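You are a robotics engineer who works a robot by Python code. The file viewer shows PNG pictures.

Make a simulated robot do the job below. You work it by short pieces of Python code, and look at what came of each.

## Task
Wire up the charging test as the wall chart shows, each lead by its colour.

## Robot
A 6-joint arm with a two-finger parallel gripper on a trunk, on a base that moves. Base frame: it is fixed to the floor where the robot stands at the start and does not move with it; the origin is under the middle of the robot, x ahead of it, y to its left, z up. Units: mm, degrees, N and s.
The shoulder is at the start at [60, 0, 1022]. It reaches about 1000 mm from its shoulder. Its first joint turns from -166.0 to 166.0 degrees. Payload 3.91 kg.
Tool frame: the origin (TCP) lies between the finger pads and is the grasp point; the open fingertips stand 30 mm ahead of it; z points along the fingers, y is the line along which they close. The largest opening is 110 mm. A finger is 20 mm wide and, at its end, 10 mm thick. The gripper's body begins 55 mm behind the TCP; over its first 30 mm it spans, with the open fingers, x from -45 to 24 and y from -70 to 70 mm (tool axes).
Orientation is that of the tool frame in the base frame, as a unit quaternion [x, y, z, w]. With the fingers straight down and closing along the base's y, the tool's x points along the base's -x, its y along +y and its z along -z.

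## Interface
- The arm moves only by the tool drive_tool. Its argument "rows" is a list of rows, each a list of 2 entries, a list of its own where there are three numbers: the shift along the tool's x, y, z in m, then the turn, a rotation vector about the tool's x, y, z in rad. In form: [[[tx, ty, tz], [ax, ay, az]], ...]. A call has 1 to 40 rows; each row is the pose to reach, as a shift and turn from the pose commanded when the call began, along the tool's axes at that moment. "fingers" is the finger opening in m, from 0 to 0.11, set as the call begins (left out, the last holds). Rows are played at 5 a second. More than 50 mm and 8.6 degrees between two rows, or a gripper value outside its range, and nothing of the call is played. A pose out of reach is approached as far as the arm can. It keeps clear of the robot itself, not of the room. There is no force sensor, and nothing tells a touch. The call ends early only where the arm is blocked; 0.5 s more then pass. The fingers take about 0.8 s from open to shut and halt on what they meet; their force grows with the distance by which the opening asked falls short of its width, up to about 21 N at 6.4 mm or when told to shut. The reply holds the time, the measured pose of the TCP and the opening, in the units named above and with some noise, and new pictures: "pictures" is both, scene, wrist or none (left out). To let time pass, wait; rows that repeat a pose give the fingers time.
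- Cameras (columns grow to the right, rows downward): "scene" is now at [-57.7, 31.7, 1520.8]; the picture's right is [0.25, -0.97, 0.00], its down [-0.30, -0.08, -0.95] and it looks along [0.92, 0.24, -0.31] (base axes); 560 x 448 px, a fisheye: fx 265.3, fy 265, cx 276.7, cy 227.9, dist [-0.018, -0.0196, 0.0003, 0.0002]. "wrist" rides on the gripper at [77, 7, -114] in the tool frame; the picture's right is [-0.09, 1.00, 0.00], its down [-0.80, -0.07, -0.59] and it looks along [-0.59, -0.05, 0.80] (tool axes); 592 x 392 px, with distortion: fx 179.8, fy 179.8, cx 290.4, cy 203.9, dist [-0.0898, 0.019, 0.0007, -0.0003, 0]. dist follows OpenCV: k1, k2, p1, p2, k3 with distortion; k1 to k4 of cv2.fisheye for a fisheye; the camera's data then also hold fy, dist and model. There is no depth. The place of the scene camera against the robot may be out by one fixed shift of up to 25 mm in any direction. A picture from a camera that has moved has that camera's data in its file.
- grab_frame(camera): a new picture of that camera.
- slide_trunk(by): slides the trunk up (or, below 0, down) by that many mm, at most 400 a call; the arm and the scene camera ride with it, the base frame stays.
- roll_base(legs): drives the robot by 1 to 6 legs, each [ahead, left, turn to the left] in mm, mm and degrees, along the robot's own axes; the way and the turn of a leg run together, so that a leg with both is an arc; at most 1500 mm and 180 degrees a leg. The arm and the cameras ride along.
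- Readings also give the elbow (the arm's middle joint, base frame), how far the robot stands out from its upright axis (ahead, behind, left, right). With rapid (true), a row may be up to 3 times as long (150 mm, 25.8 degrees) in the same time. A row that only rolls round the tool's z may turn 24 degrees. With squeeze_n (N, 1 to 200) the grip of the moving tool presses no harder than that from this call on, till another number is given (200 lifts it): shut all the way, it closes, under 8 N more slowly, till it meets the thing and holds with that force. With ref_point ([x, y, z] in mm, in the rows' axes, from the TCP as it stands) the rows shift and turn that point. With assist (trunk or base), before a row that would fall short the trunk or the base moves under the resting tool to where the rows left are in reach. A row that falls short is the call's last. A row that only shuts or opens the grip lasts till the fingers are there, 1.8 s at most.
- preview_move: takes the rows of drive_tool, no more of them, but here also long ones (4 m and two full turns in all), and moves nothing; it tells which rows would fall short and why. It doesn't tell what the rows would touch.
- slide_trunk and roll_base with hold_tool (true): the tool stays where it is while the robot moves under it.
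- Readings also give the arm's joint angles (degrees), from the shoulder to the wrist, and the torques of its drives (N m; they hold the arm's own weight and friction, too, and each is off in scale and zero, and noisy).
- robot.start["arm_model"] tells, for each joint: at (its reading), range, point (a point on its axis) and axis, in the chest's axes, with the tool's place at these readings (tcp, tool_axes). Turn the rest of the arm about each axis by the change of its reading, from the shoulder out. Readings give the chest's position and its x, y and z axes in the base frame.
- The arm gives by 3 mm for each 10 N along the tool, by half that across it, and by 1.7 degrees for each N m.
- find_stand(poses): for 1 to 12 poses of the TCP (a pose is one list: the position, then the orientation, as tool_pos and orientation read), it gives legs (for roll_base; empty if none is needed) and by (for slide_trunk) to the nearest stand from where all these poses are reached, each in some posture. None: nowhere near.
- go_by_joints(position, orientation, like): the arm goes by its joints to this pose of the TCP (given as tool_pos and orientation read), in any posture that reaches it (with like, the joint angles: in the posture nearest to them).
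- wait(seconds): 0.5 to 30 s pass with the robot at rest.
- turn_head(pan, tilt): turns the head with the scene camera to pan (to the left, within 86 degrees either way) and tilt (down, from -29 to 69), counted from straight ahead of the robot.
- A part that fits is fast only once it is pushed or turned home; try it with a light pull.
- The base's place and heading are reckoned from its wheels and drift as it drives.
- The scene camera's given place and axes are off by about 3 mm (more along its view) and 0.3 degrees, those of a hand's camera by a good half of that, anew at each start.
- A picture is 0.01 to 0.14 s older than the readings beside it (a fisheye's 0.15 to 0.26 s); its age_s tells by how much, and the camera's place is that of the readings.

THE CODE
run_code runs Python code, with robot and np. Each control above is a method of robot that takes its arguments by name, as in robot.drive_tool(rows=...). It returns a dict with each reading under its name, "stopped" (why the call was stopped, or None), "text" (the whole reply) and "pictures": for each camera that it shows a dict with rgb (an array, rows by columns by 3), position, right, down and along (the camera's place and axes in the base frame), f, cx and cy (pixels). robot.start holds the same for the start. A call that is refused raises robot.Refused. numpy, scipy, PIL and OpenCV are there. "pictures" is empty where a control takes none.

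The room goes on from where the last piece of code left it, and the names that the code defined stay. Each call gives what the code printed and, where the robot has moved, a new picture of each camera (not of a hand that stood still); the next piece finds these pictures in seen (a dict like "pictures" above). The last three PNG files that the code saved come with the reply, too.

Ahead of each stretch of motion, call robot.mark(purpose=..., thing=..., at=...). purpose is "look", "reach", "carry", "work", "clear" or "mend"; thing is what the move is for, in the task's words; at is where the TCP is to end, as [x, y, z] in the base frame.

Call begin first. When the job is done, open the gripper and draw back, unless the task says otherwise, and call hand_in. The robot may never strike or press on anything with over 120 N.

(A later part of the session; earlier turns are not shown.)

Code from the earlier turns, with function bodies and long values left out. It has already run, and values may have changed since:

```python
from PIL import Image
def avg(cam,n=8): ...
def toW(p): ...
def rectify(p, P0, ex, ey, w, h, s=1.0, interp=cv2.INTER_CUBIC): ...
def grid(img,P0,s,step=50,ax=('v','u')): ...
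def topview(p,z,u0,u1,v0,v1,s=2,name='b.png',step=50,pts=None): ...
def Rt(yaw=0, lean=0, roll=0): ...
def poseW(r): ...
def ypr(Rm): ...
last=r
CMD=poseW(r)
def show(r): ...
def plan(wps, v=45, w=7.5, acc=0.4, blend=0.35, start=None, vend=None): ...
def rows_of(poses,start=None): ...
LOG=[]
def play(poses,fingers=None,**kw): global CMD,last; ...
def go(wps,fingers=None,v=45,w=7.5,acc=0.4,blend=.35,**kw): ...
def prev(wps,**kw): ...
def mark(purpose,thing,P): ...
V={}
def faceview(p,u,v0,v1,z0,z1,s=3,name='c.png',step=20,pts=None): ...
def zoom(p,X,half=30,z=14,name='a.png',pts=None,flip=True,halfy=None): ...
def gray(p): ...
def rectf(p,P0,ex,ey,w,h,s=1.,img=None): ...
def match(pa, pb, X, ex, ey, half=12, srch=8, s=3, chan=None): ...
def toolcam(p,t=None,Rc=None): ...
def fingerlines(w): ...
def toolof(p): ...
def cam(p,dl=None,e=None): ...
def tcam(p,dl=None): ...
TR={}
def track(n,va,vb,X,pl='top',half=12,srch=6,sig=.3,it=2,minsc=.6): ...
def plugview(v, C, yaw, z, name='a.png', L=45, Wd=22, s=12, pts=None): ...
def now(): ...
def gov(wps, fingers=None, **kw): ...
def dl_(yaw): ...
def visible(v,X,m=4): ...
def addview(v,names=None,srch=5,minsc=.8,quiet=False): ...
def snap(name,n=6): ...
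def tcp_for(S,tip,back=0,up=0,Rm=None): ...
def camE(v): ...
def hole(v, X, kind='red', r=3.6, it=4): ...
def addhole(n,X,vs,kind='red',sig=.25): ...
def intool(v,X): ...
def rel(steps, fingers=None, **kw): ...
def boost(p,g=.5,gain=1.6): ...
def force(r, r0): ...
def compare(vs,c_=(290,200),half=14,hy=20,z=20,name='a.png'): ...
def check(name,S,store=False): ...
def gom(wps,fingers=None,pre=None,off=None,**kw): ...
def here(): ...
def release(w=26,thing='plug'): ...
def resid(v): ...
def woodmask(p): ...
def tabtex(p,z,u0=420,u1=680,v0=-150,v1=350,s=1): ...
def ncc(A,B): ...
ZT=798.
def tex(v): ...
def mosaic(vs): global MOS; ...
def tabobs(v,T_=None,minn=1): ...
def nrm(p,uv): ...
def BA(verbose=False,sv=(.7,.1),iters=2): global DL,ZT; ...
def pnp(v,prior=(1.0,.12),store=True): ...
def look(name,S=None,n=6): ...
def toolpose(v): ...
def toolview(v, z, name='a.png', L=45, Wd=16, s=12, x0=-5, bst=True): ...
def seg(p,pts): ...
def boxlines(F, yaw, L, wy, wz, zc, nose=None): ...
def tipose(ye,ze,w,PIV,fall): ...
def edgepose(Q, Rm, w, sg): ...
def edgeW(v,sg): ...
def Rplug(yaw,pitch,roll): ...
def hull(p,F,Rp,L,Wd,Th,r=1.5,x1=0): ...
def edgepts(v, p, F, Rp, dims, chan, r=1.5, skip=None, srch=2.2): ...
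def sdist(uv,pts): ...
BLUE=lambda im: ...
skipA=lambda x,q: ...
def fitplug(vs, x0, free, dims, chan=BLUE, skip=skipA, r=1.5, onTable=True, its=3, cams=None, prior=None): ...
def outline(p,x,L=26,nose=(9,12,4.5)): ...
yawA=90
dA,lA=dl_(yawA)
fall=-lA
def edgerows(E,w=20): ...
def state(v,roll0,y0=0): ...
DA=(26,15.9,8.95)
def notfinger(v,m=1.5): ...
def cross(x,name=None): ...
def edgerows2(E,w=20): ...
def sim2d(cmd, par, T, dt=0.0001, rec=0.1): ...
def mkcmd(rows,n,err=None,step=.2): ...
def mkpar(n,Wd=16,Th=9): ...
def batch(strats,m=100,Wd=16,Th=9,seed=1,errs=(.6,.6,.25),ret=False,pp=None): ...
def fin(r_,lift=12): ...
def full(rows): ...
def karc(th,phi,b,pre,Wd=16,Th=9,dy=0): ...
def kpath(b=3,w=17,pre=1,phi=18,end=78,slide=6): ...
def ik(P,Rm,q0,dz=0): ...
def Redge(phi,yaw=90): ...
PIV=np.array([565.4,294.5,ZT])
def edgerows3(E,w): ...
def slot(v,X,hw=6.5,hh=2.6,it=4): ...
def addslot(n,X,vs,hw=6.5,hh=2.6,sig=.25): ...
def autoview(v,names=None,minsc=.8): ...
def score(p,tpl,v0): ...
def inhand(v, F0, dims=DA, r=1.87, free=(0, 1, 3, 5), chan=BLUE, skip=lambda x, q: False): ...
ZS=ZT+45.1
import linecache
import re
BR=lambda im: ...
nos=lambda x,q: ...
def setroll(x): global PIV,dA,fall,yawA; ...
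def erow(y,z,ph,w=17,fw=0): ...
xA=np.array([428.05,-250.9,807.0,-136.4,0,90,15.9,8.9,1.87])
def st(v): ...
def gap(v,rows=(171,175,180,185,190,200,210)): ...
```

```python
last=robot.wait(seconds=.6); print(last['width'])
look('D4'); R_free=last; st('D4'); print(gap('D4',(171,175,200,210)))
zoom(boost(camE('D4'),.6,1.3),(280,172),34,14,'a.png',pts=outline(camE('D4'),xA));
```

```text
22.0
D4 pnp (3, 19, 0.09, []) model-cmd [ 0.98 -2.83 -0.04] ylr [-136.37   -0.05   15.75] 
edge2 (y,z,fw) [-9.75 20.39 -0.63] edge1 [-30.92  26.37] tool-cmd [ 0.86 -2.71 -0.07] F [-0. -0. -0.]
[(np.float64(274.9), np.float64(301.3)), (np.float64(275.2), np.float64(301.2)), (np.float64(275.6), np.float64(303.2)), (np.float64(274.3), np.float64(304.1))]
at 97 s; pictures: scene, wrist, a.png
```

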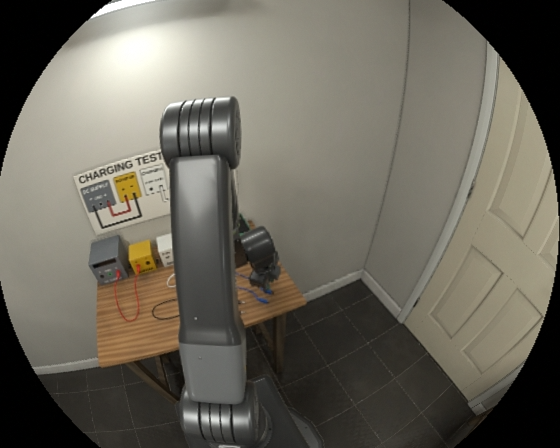

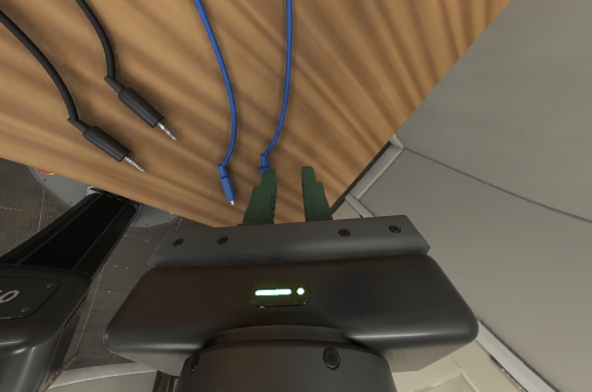

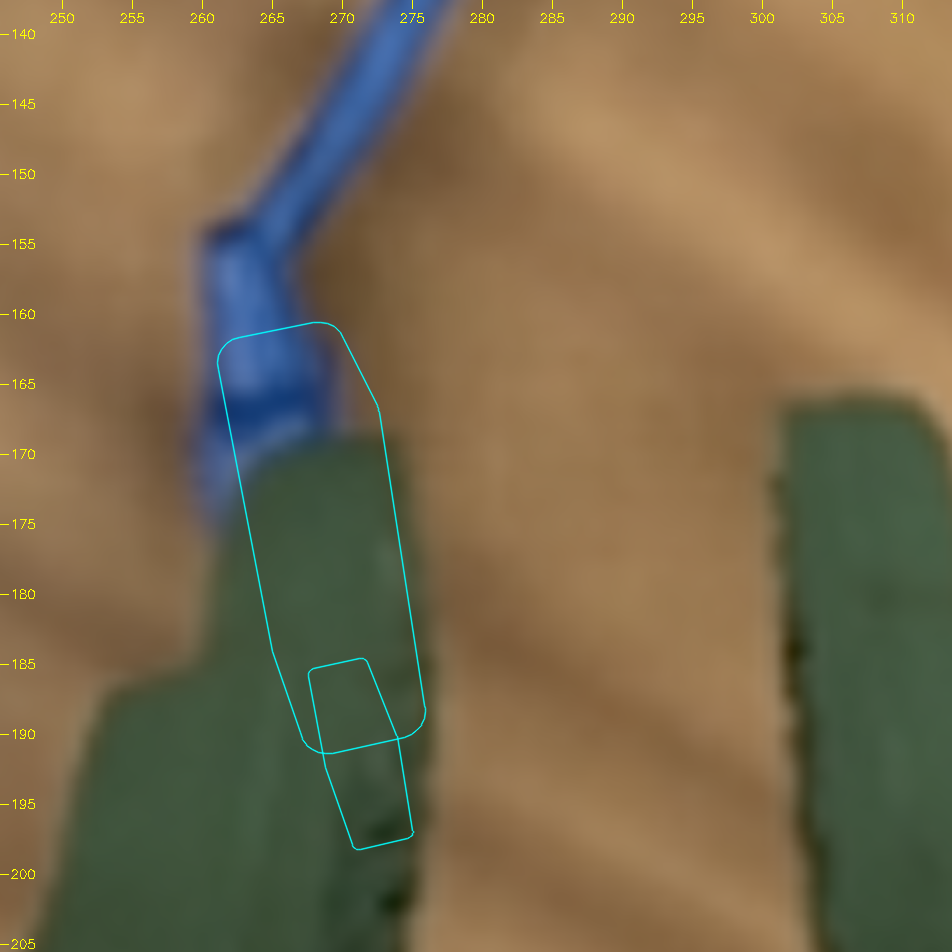

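```python
last=robot.wait(seconds=1.0); print(last['width'])
look('D5'); st('D5'); print(gap('D5',(171,175,200,210)))
zoom(boost(camE('D5'),.6,1.3),(280,172),34,14,'a.png',pts=outline(camE('D5'),xA));
```

```text
16.9
D5 pnp (4, 19, 0.06, ['bA']) model-cmd [ 0.94 -3.08 -1.05] ylr [-136.35   -0.11   15.7 ] 
edge2 (y,z,fw) [-12.33  20.1   -0.44] edge1 [-28.6   24.67] tool-cmd [ 0.81 -2.99 -1.06] F [-0.63 -2.17 -3.49]
[(np.float64(277.5), np.float64(297.8)), (np.float64(277.8), np.float64(297.5)), (np.float64(278.6), np.float64(299.5)), (np.float64(277.5), np.float64(300.4))]
at 98 s; pictures: scene, wrist, a.png
```

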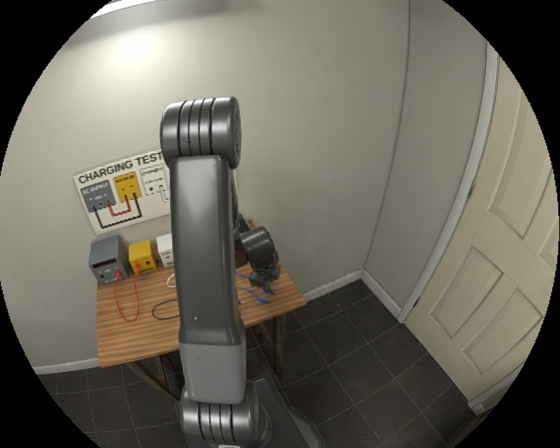

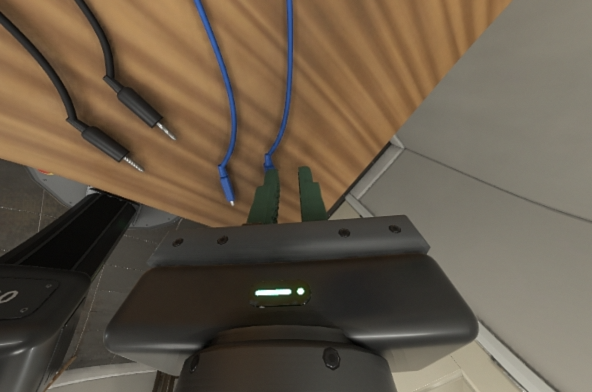

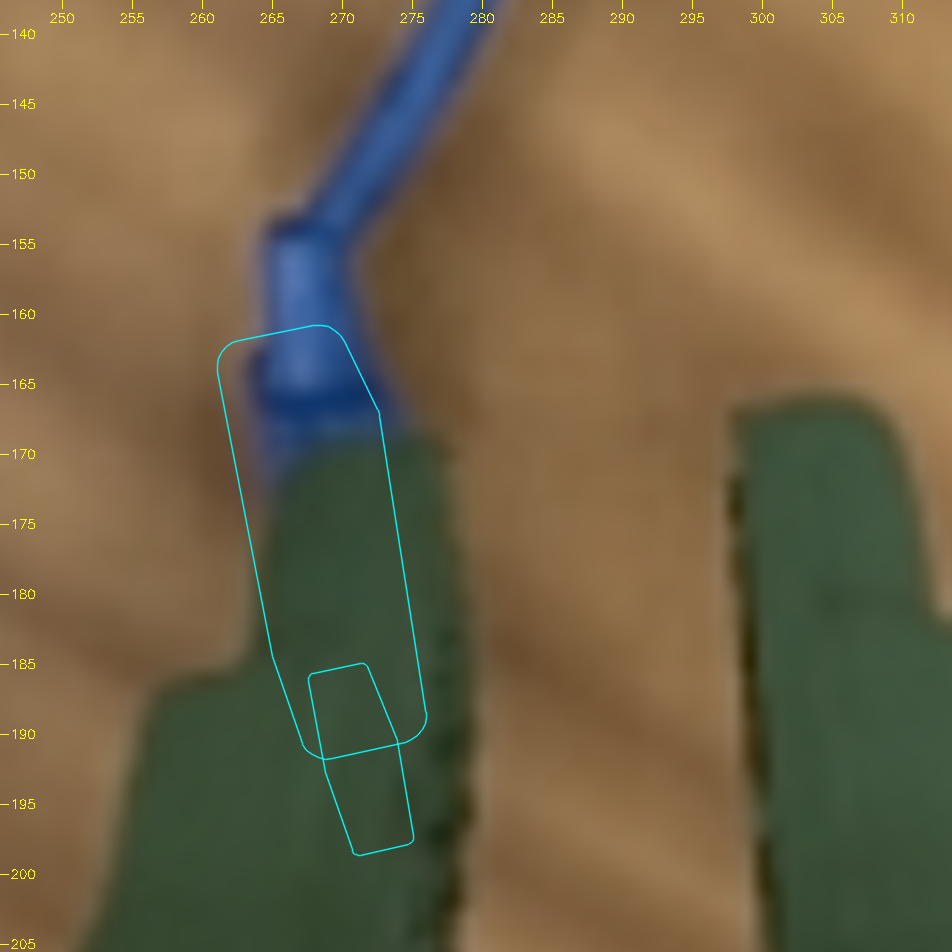

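```python
PIV=PIV-0.8*fall
def rows_(E,w=16.8,o0=np.array([.8,-3.0,-.6])):
    out=[]
    for y,z,ph in E:
        P_,R_=erow(y,z,ph,w); out.append((P_-o0+fall*.02*(ph+16)-[0,0,.2],R_))
    return out
play(rows_([(-11.7,21.8,-16),(-12.4,21.5,-16),(-12.4,19.5,-16),(-12.4,17.8,-16),(-10.2,17.9,-16),(-7.6,17.8,-16),(-5.4,17.9,-13),(-3.2,17.9,-9),(-1.4,18.3,-5.5),(.7,18.0,-2),(2.8,17.3,1.5),(4.8,16.2,5),(6.9,14.8,8),(8.6,13.3,11),(10.2,11.7,13),(11.6,10.2,14)]))
look('D6'); st('D6')
xx,E_=fitplug(['D6'],[*(PIV+15*dA+8*fall)[:2],ZT+5,yawA,0,178],[0,1,3,5],DA,chan=BR,r=1.87,skip=notfinger('D6'))
print((xx[:3]-PIV)@fall,(xx[:3]-PIV)@dA)
zoom(boost(camE('D6'),.6,1.3),(285,172),30,16,'a.png',pts=outline(camE('D6'),xx));
```

```text
t 101.9 P [ 438.9  -240.42  835.6 ] ylr [-136.34   -0.11  -14.31] w 17.0 stop None 
  q [26.8, 49.3, 0.0, 88.8, 5.9, 55.6, 105.6] tq [-0.75, -19.21, -0.91, -3.79, -0.28, 0.16, 0.15]
  err [ 0.89 -2.98 -1.05] rows 16
D6 pnp (1, 17, 0.08, []) model-cmd [ 0.3  -4.93 -0.6 ] ylr [-136.32   -0.17  -14.36] 
edge2 (y,z,fw) [11.34 10.03  1.53] edge1 [-5.13  5.81] tool-cmd [ 0.43 -4.91 -0.7 ] F [-3.21 -1.73 -7.33]
fit [ 419.73 -244.37  803.96 -137.48    0.    175.77   15.9     8.95    1.87] sd [0.26 0.16 0.67 3.36] rms 0.26 n 24
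6.814341327763991 16.51733065847809
at 102 s; pictures: scene, wrist, a.png
```

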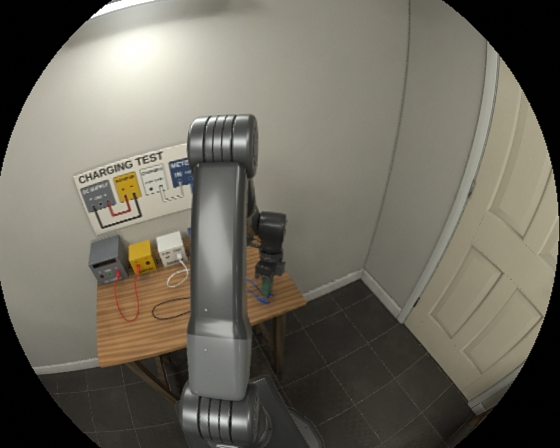

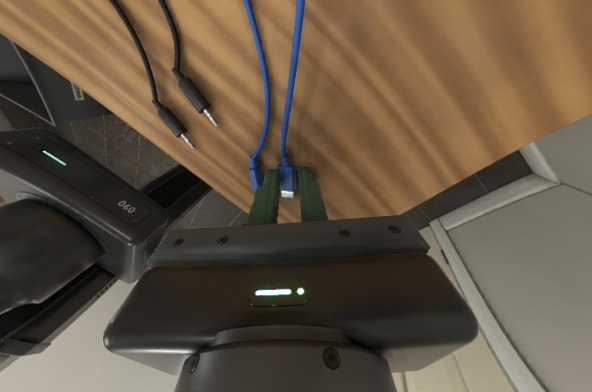

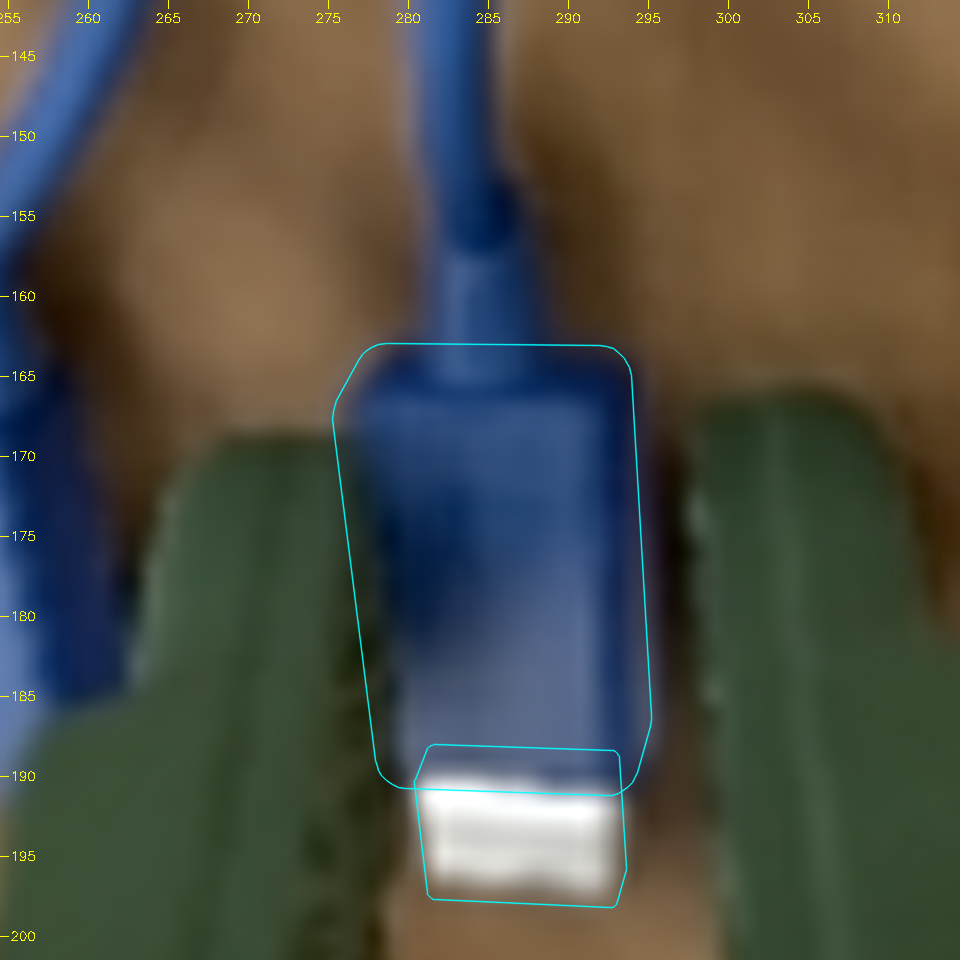

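```python
o1=toolpose('D6')[0]-V['D6']['cmd'][0]
def rows2(E,w=17.0): return [(erow(y,z,ph,w,1.5)[0]-o1,erow(y,z,ph,w)[1]) for y,z,ph in E]
print(rows2([(11.34,10.03,14)])[0][0]-CMD[0])
play(rows2([(11.6,11.3,14),(13.6,11.5,14),(15.6,11.5,14)]))
look('D7'); st('D7')
xx,E_=fitplug(['D7'],[*(PIV+16.5*dA+7.5*fall)[:2],ZT+5,yawA,0,165],[0,1,3,5],DA,chan=BR,r=1.87,skip=notfinger('D7'))
print((xx[:3]-PIV)@fall,(xx[:3]-PIV)@dA)
im=[zoom(boost(camE(v),.6,1.3),(287,176),20,16,None,halfy=30,pts=outline(camE(v),xx) if v=='D7' else None) for v in ('D7','y')]
Image.fromarray(np.hstack(im)).save('a.png')
```

```text
[-0.05  0.18  0.1 ]
t 102.8 P [ 436.35 -235.81  836.5 ] ylr [-136.34   -0.11  -14.31] w 16.9 stop None 
  q [26.5, 48.8, 0.0, 89.7, 6.1, 55.1, 105.8] tq [-0.02, -20.5, -0.86, -3.32, -0.54, 0.23, 0.09]
  err [ 1.34 -1.64 -1.72] rows 3
D7 pnp (1, 17, 0.11, []) model-cmd [ 0.92 -3.12 -1.62] ylr [-136.37   -0.17  -14.44] 
edge2 (y,z,fw) [16.64 10.6  -0.26] edge1 [0.27 6.38] tool-cmd [ 1.05 -3.11 -1.71] F [-2.3  -0.69 -8.37]
fit [ 418.82 -242.71  804.37 -130.6     0.    188.28   15.9     8.95    1.87] sd [0.62 0.28 3.81 5.2 ] rms 0.08 n 12
8.64014334166398 16.036960274955042
at 103 s; pictures: scene, wrist, a.png
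```

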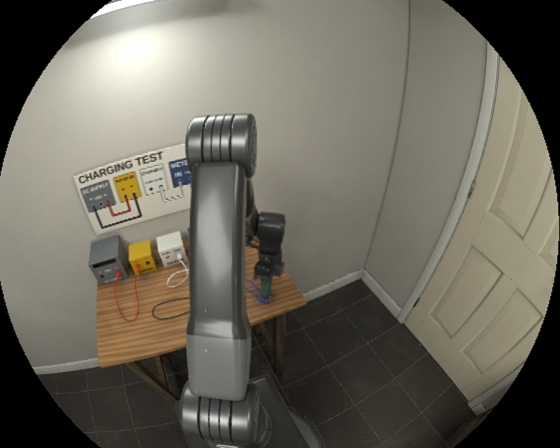

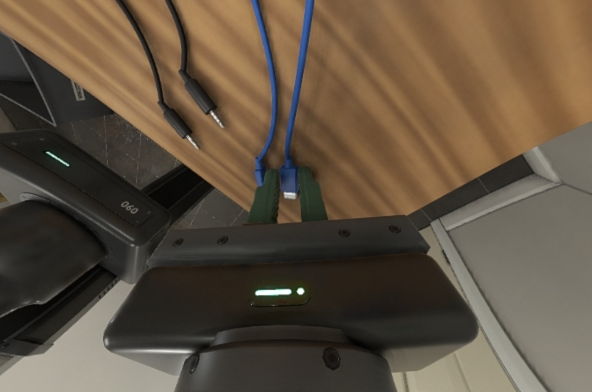

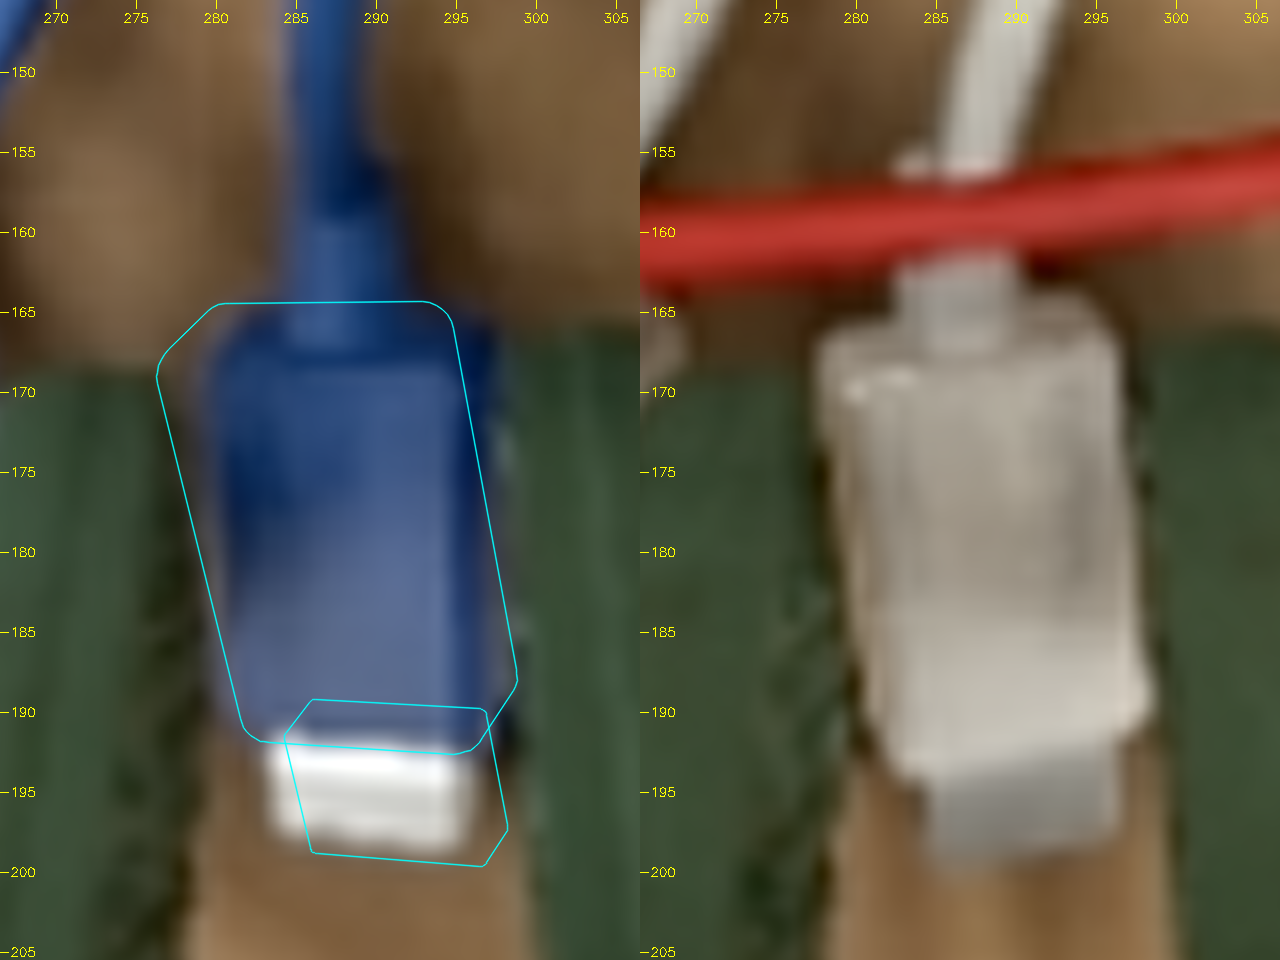

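```python
def xsec(v,x,fwd=0):
    P_,R_=toolpose(v); w=V[v]['width']
    Rp=Rplug(*x[3:6]); c=x[:3]+Rp@[-15,0,0]
    print('plug centre in tool',R_.T@(c-P_),'y rel PIV',(c-PIV)@fall,'half gap',w/2)
ims=[]
for y_,ro,yw in ((8.6,180,-137.5),(9.3,180,-137.5),(9.3,170,-137.5)):
    x_=np.array([*(PIV+15.3*dA+y_*fall)[:2],ZT+4.5+(180-ro)*.1,yw,0,ro,15.9,8.95,1.87])
    xsec('D7',x_)
    e=[np.array([toolpose('D7')[0]+toolpose('D7')[1]@[x,sg*16.9/2-.3,30.5] for x in(-10,10)]) for sg in(-1,1)]
    ims.append(zoom(boost(camE('D7'),.5,1.7),(288,180),15,16,None,halfy=25,pts=outline(camE('D7'),x_)+e))
Image.fromarray(np.hstack(ims)).save('a.png')
compare(['D6','D7'],(288,178),20,28,16,'b.png')
```

```text
plug centre in tool [-0.59  0.83 33.83] y rel PIV 8.312038364004628 half gap 8.45
plug centre in tool [-0.59  0.15 34.  ] y rel PIV 9.012038364004669 half gap 8.45
plug centre in tool [-0.58 -0.1  33.03] y rel PIV 9.012038364004669 half gap 8.45
at 103 s; pictures: a.png, b.png
```

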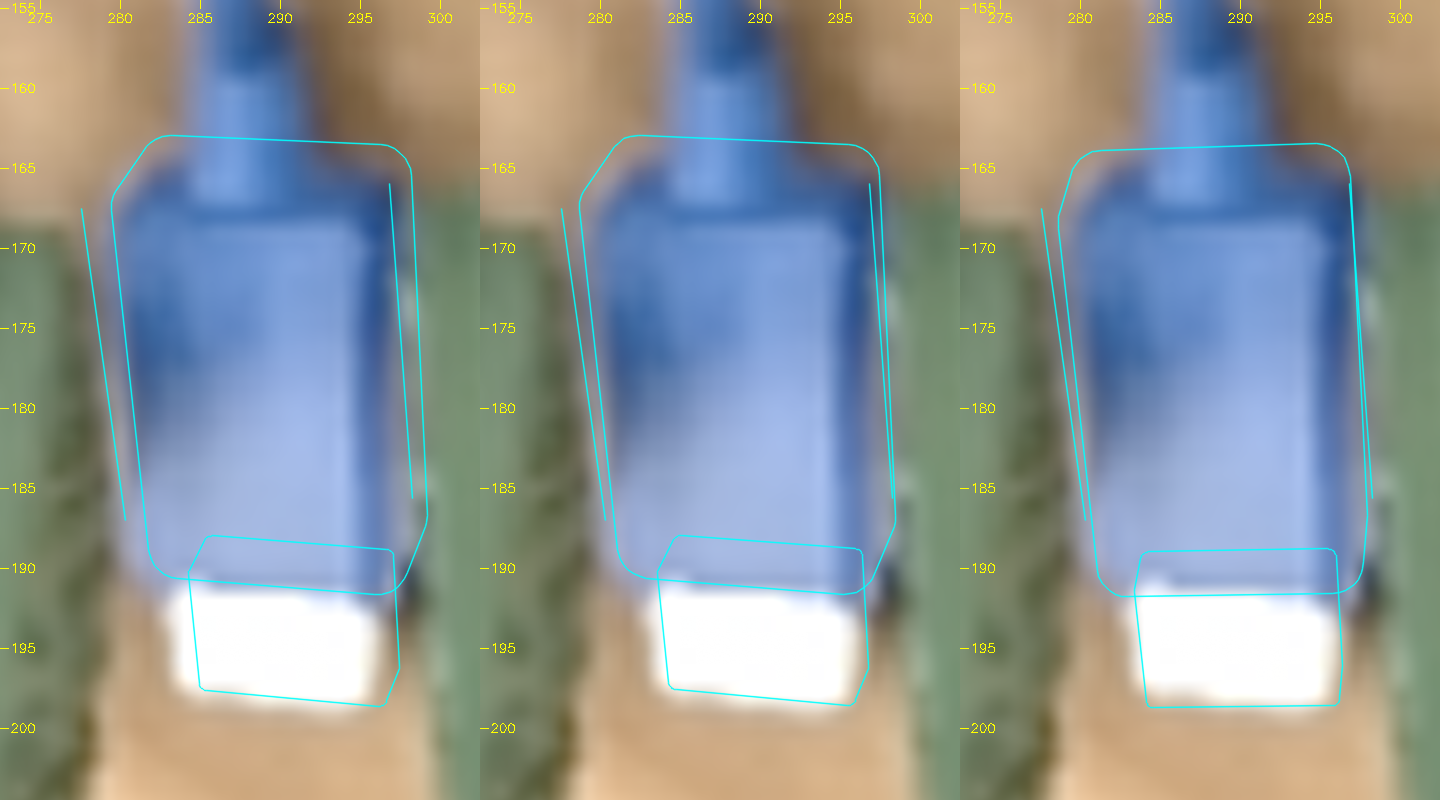

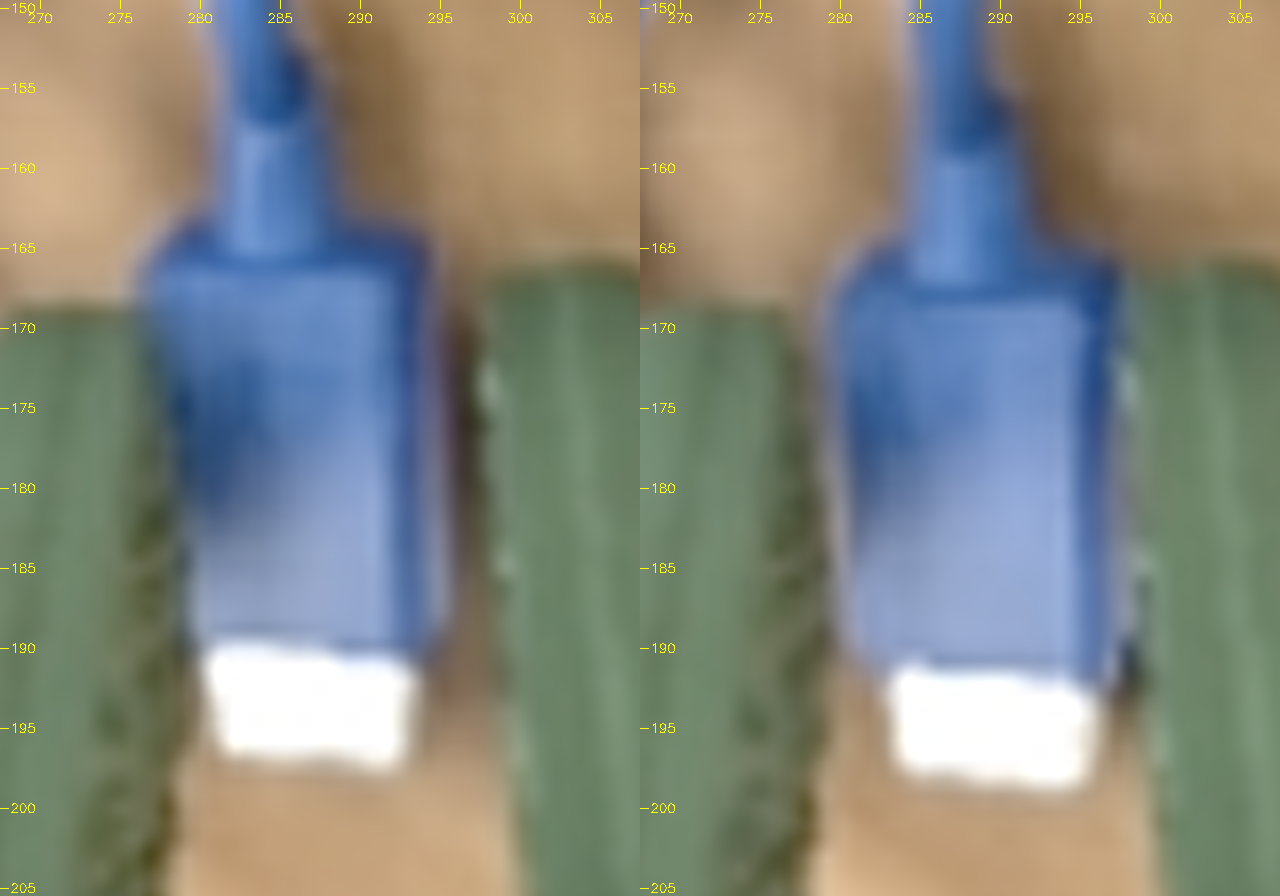

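```python
o1=toolpose('D7')[0]-V['D7']['cmd'][0]; o1[2]=-1.0
yawA=-137.2
def rows2(E,w=16.9): return [(erow(y,z,ph,w,-0.6)[0]-o1,erow(y,z,ph,w)[1]) for y,z,ph in E]
rw=rows2([(17.2,10.6,10),(17.8,9.2,5),(18.1,6.5,1.5),(18.2,3.8,0),(18.2,2.5,0)])
mark('reach','blue USB-A plug',rw[-1][0]+o1)
play(rw)
look('D8'); st('D8')
compare(['D7','D8'],(288,180),20,28,16,'b.png')
```

```text
t 104.2 P [ 431.58 -227.69  831.5 ] ylr [-137.05    0.13   -0.22] w 16.9 stop None 
  q [23.5, 44.8, 0.0, 100.9, 0.0, 34.5, 113.8] tq [0.58, -18.04, -0.82, -3.1, -0.46, 0.07, 0.05]
  err [ 2.4  -0.07 -1.05] rows 5
D8 pnp (1, 18, 0.1, []) model-cmd [ 1.2  -2.46 -1.19] ylr [-137.18   -0.02   -0.24] 
edge2 (y,z,fw) [18.66  2.32 -1.21] edge1 [1.77 2.25] tool-cmd [ 1.25 -2.45 -1.22] F [-1.02 -0.91 -5.09]
at 104 s; pictures: scene, wrist, b.png
```

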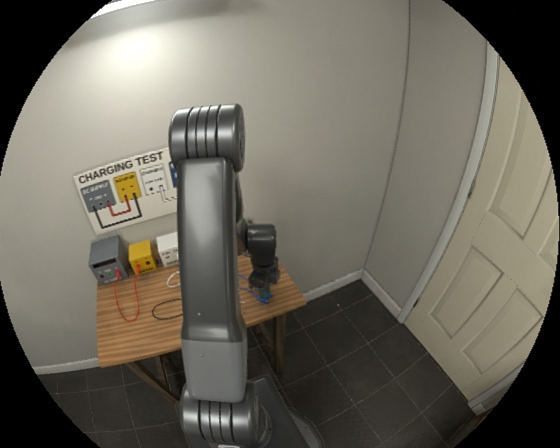

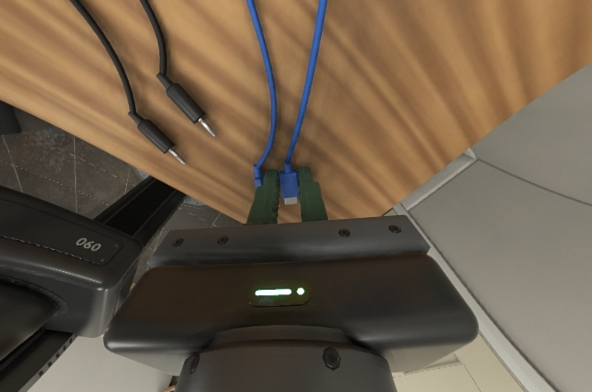

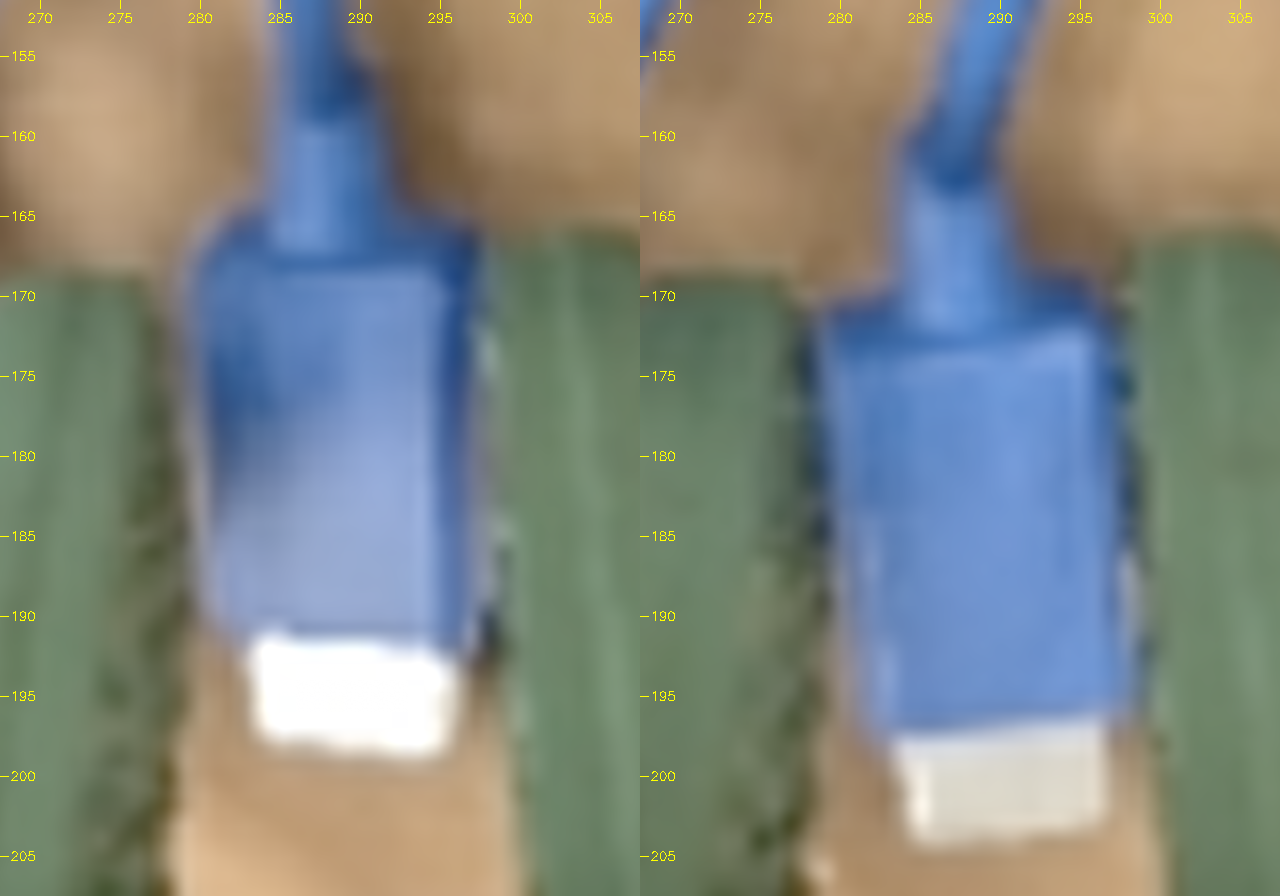

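```python
xx,E_=fitplug(['D8'],[*(PIV+16*dA+10.2*fall)[:2],ZT+5,yawA,0,180],[0,1,3],DA,chan=BR,r=1.87,skip=lambda x,q:False)
print(intool('D8',xx[:3]))
play([CMD],fingers=0)
look('D9'); st('D9')
xx,E_=fitplug(['D9'],xx[:6],[0,1,3],DA,chan=BR,r=1.87,skip=lambda x,q:False)
FT=intool('D9',xx[:3]); print(FT)
im=[zoom(boost(camE('D9'),.6,1.3),(288,184),16,18,None,halfy=26,pts=outline(camE('D9'),xx)),zoom(boost(camE('A2'),.6,1.3),(288,184),16,18,None,halfy=26)]
Image.fromarray(np.hstack(im)).save('a.png')
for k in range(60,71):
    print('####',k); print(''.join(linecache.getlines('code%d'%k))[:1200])
```

```text
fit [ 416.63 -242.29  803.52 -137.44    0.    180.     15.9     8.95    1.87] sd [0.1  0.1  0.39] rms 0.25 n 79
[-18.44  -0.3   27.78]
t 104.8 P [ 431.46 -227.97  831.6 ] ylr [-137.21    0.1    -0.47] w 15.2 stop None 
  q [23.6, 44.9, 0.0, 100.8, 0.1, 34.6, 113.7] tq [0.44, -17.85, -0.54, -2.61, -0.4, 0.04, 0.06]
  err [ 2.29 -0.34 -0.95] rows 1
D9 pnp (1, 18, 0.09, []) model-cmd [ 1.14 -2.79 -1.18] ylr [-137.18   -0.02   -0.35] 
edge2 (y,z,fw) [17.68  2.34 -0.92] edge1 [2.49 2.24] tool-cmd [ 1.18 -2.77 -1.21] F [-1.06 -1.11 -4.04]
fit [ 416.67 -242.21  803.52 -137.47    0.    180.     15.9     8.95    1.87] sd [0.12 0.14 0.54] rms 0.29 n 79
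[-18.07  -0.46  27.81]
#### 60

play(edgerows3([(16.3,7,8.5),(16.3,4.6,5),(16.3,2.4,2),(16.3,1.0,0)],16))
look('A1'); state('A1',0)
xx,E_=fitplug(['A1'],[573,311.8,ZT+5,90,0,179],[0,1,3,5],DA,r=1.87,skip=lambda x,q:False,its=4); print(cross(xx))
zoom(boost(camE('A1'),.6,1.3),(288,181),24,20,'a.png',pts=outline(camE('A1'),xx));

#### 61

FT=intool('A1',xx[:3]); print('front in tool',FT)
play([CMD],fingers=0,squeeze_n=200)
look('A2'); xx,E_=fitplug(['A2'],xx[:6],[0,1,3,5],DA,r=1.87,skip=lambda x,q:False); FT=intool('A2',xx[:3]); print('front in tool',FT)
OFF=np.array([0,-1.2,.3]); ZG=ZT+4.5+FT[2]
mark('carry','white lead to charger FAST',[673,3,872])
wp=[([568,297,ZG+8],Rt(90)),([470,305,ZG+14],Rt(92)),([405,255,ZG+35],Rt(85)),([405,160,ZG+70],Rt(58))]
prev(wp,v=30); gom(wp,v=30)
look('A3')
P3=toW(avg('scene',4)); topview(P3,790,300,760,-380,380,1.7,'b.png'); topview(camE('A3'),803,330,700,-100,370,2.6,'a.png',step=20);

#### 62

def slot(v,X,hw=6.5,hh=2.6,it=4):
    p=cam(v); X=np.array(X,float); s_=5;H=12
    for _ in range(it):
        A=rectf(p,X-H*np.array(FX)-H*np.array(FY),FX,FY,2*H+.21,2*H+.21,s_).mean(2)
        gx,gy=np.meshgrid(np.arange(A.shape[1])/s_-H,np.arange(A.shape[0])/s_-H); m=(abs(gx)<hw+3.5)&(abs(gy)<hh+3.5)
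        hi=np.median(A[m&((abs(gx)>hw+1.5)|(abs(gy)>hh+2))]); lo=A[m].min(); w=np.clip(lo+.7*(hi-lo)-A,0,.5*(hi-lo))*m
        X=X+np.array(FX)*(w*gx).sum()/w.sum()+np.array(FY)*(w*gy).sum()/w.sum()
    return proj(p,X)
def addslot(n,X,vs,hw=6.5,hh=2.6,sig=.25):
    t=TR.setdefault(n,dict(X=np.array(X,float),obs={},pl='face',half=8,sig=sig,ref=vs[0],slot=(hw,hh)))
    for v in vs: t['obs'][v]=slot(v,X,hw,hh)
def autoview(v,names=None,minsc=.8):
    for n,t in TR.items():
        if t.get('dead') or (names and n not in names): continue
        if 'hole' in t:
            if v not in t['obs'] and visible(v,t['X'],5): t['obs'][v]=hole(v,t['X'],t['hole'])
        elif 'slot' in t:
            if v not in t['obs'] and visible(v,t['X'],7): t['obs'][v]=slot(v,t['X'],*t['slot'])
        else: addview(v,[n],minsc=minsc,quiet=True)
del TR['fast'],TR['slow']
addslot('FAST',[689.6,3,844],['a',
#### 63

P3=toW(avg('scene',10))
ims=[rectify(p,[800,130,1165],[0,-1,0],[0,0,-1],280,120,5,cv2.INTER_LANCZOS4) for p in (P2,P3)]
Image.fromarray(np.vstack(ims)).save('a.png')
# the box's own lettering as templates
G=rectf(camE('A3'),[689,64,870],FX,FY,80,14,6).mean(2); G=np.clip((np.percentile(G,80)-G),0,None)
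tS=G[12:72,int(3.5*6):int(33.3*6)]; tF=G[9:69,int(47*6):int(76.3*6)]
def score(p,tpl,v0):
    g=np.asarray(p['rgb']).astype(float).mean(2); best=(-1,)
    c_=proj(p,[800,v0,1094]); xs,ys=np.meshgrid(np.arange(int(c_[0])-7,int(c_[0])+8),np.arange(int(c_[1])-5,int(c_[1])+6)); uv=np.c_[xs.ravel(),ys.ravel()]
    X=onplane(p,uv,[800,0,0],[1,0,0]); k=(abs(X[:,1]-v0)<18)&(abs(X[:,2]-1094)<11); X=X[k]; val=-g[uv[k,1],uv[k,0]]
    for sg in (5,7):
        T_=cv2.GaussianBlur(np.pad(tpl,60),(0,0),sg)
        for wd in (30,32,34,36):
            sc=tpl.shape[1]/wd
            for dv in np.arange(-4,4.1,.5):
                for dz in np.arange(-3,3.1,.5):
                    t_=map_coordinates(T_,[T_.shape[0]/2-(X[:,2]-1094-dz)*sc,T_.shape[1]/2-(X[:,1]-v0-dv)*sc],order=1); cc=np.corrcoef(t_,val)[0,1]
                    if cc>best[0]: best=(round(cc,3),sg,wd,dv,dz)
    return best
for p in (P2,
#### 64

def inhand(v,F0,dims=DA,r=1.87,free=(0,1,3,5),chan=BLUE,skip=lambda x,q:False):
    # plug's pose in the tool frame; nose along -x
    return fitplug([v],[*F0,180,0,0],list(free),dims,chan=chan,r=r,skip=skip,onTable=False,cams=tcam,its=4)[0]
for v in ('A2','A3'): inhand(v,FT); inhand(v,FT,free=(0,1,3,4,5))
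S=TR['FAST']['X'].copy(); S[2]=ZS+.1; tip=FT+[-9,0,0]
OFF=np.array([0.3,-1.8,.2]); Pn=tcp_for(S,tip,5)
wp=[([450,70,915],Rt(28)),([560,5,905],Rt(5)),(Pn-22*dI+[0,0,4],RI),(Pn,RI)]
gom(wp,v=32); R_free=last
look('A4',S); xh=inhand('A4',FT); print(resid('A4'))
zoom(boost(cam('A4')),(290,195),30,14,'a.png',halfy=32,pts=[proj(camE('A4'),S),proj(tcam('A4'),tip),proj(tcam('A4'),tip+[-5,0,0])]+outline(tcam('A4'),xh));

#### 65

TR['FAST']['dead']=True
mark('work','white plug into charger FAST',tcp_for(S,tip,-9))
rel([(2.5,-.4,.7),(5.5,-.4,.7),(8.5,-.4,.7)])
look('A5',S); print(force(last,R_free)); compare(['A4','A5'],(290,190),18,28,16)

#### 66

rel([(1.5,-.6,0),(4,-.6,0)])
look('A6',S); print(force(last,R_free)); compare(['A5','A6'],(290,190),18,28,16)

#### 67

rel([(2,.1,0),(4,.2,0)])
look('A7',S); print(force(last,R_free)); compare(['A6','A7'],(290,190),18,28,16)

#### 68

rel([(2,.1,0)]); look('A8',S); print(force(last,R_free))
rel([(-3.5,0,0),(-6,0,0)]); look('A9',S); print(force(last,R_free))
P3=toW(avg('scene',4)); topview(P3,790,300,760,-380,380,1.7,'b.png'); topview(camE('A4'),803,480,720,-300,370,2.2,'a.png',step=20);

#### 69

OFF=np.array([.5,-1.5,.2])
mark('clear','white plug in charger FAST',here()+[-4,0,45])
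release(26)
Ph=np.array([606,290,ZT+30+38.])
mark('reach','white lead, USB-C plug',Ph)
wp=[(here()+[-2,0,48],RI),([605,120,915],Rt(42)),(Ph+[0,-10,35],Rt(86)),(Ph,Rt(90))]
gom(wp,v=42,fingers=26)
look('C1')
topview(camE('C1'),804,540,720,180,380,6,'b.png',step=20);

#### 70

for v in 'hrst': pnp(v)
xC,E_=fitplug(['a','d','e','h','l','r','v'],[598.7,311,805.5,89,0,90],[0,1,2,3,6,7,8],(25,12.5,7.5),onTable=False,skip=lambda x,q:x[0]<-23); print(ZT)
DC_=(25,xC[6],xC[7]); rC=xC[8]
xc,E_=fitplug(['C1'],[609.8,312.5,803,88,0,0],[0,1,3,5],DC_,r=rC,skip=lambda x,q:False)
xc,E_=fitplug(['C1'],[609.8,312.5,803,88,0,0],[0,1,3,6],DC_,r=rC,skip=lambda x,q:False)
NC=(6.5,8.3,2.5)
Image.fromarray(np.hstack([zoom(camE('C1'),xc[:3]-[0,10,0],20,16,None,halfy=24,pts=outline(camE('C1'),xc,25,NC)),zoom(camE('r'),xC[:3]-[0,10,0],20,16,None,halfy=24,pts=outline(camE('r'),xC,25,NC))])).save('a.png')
at 105 s; pictures: scene, wrist, a.png
```

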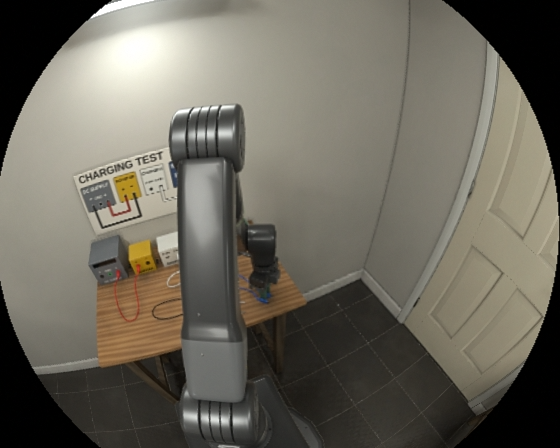

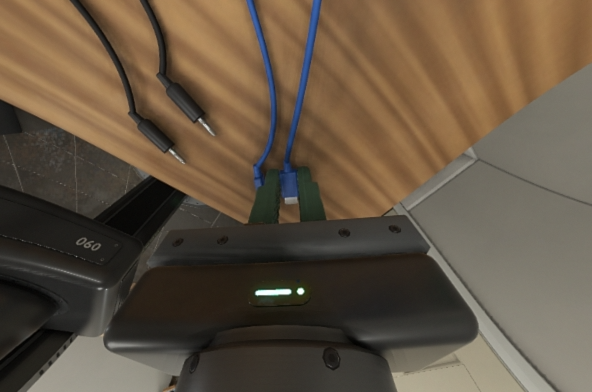

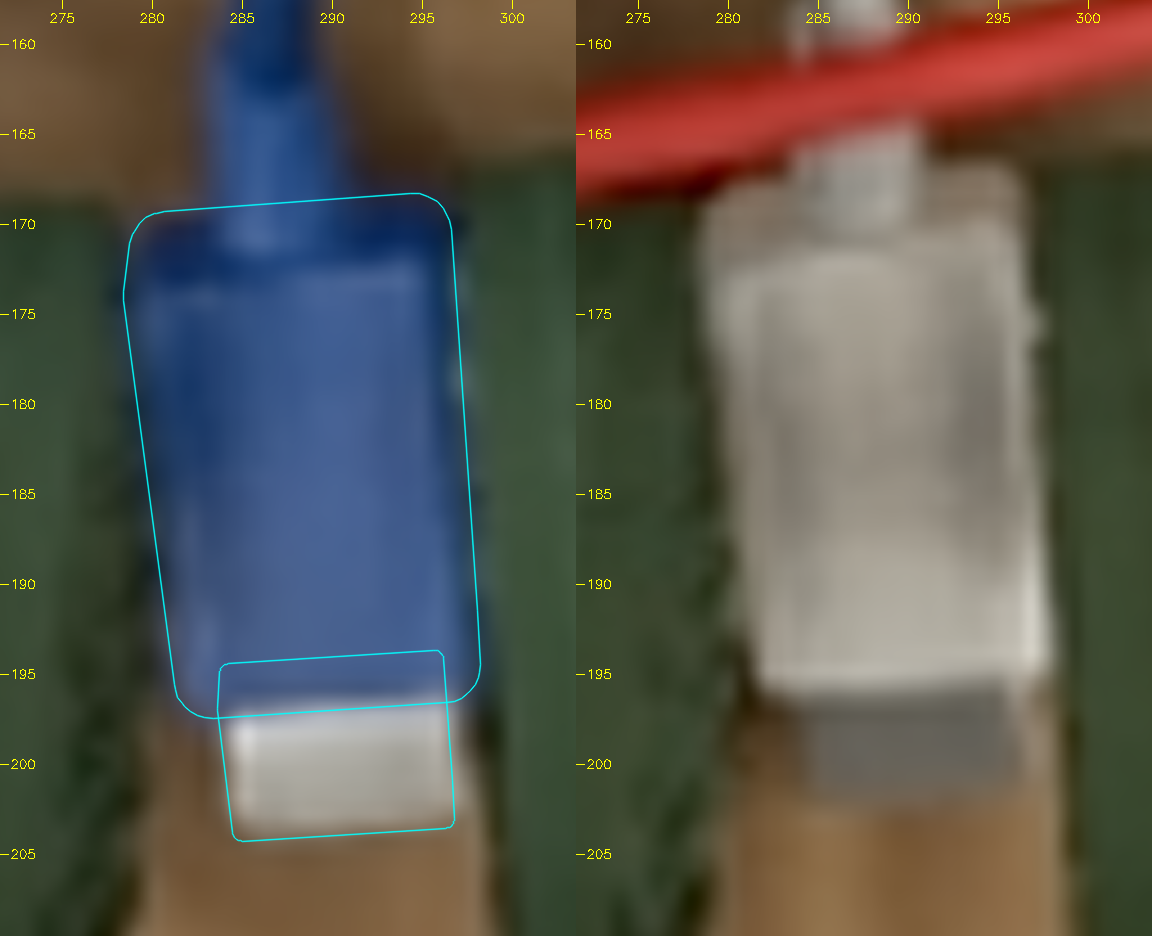

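```python
FT=np.array([-18.0,-.4,27.8]); tip=FT+[-9,0,0]
S=TR['OUT']['X'].copy(); S[2]=ZS+.1; print(S)
OFF=np.array([.9,-2.3,-.3]); Pn=tcp_for(S,tip,5)
mark('carry','blue lead to METER OUT',tcp_for(S,tip,-9))
P0=here()
wp=[(P0+[1,-1,16],Rt(-137)),([462,-262,875],Rt(-100)),([535,-250,893],Rt(-55)),([590,-190,893],Rt(-22))]
prev(wp,v=30); gom(wp,v=30)
look('E1')
topview(toW(avg('scene',4)),795,330,760,-380,60,2.3,'b.png'); topview(camE('E1'),ZT+4,340,740,-360,20,2.6,'a.png');
```

```text
[ 690.79 -130.58  844.31]
every row is in reach
t 109.1 P [ 590.14 -188.42  893.2 ] ylr [-22.07  -0.34  -0.11] w 15.1 stop None 
  q [13.2, 48.5, 0.0, 76.3, 0.0, 55.4, 8.9] tq [0.13, -21.82, -0.85, -5.26, -0.77, 0.02, 0.14]
  err [ 1.04 -0.72 -0.1 ] rows 19
E1 pnp (7, 28, 0.07, []) model-cmd [ 0.34 -1.27 -0.67] ylr [-22.15  -0.24   0.01]
at 109 s; pictures: scene, wrist, b.png, a.png
```

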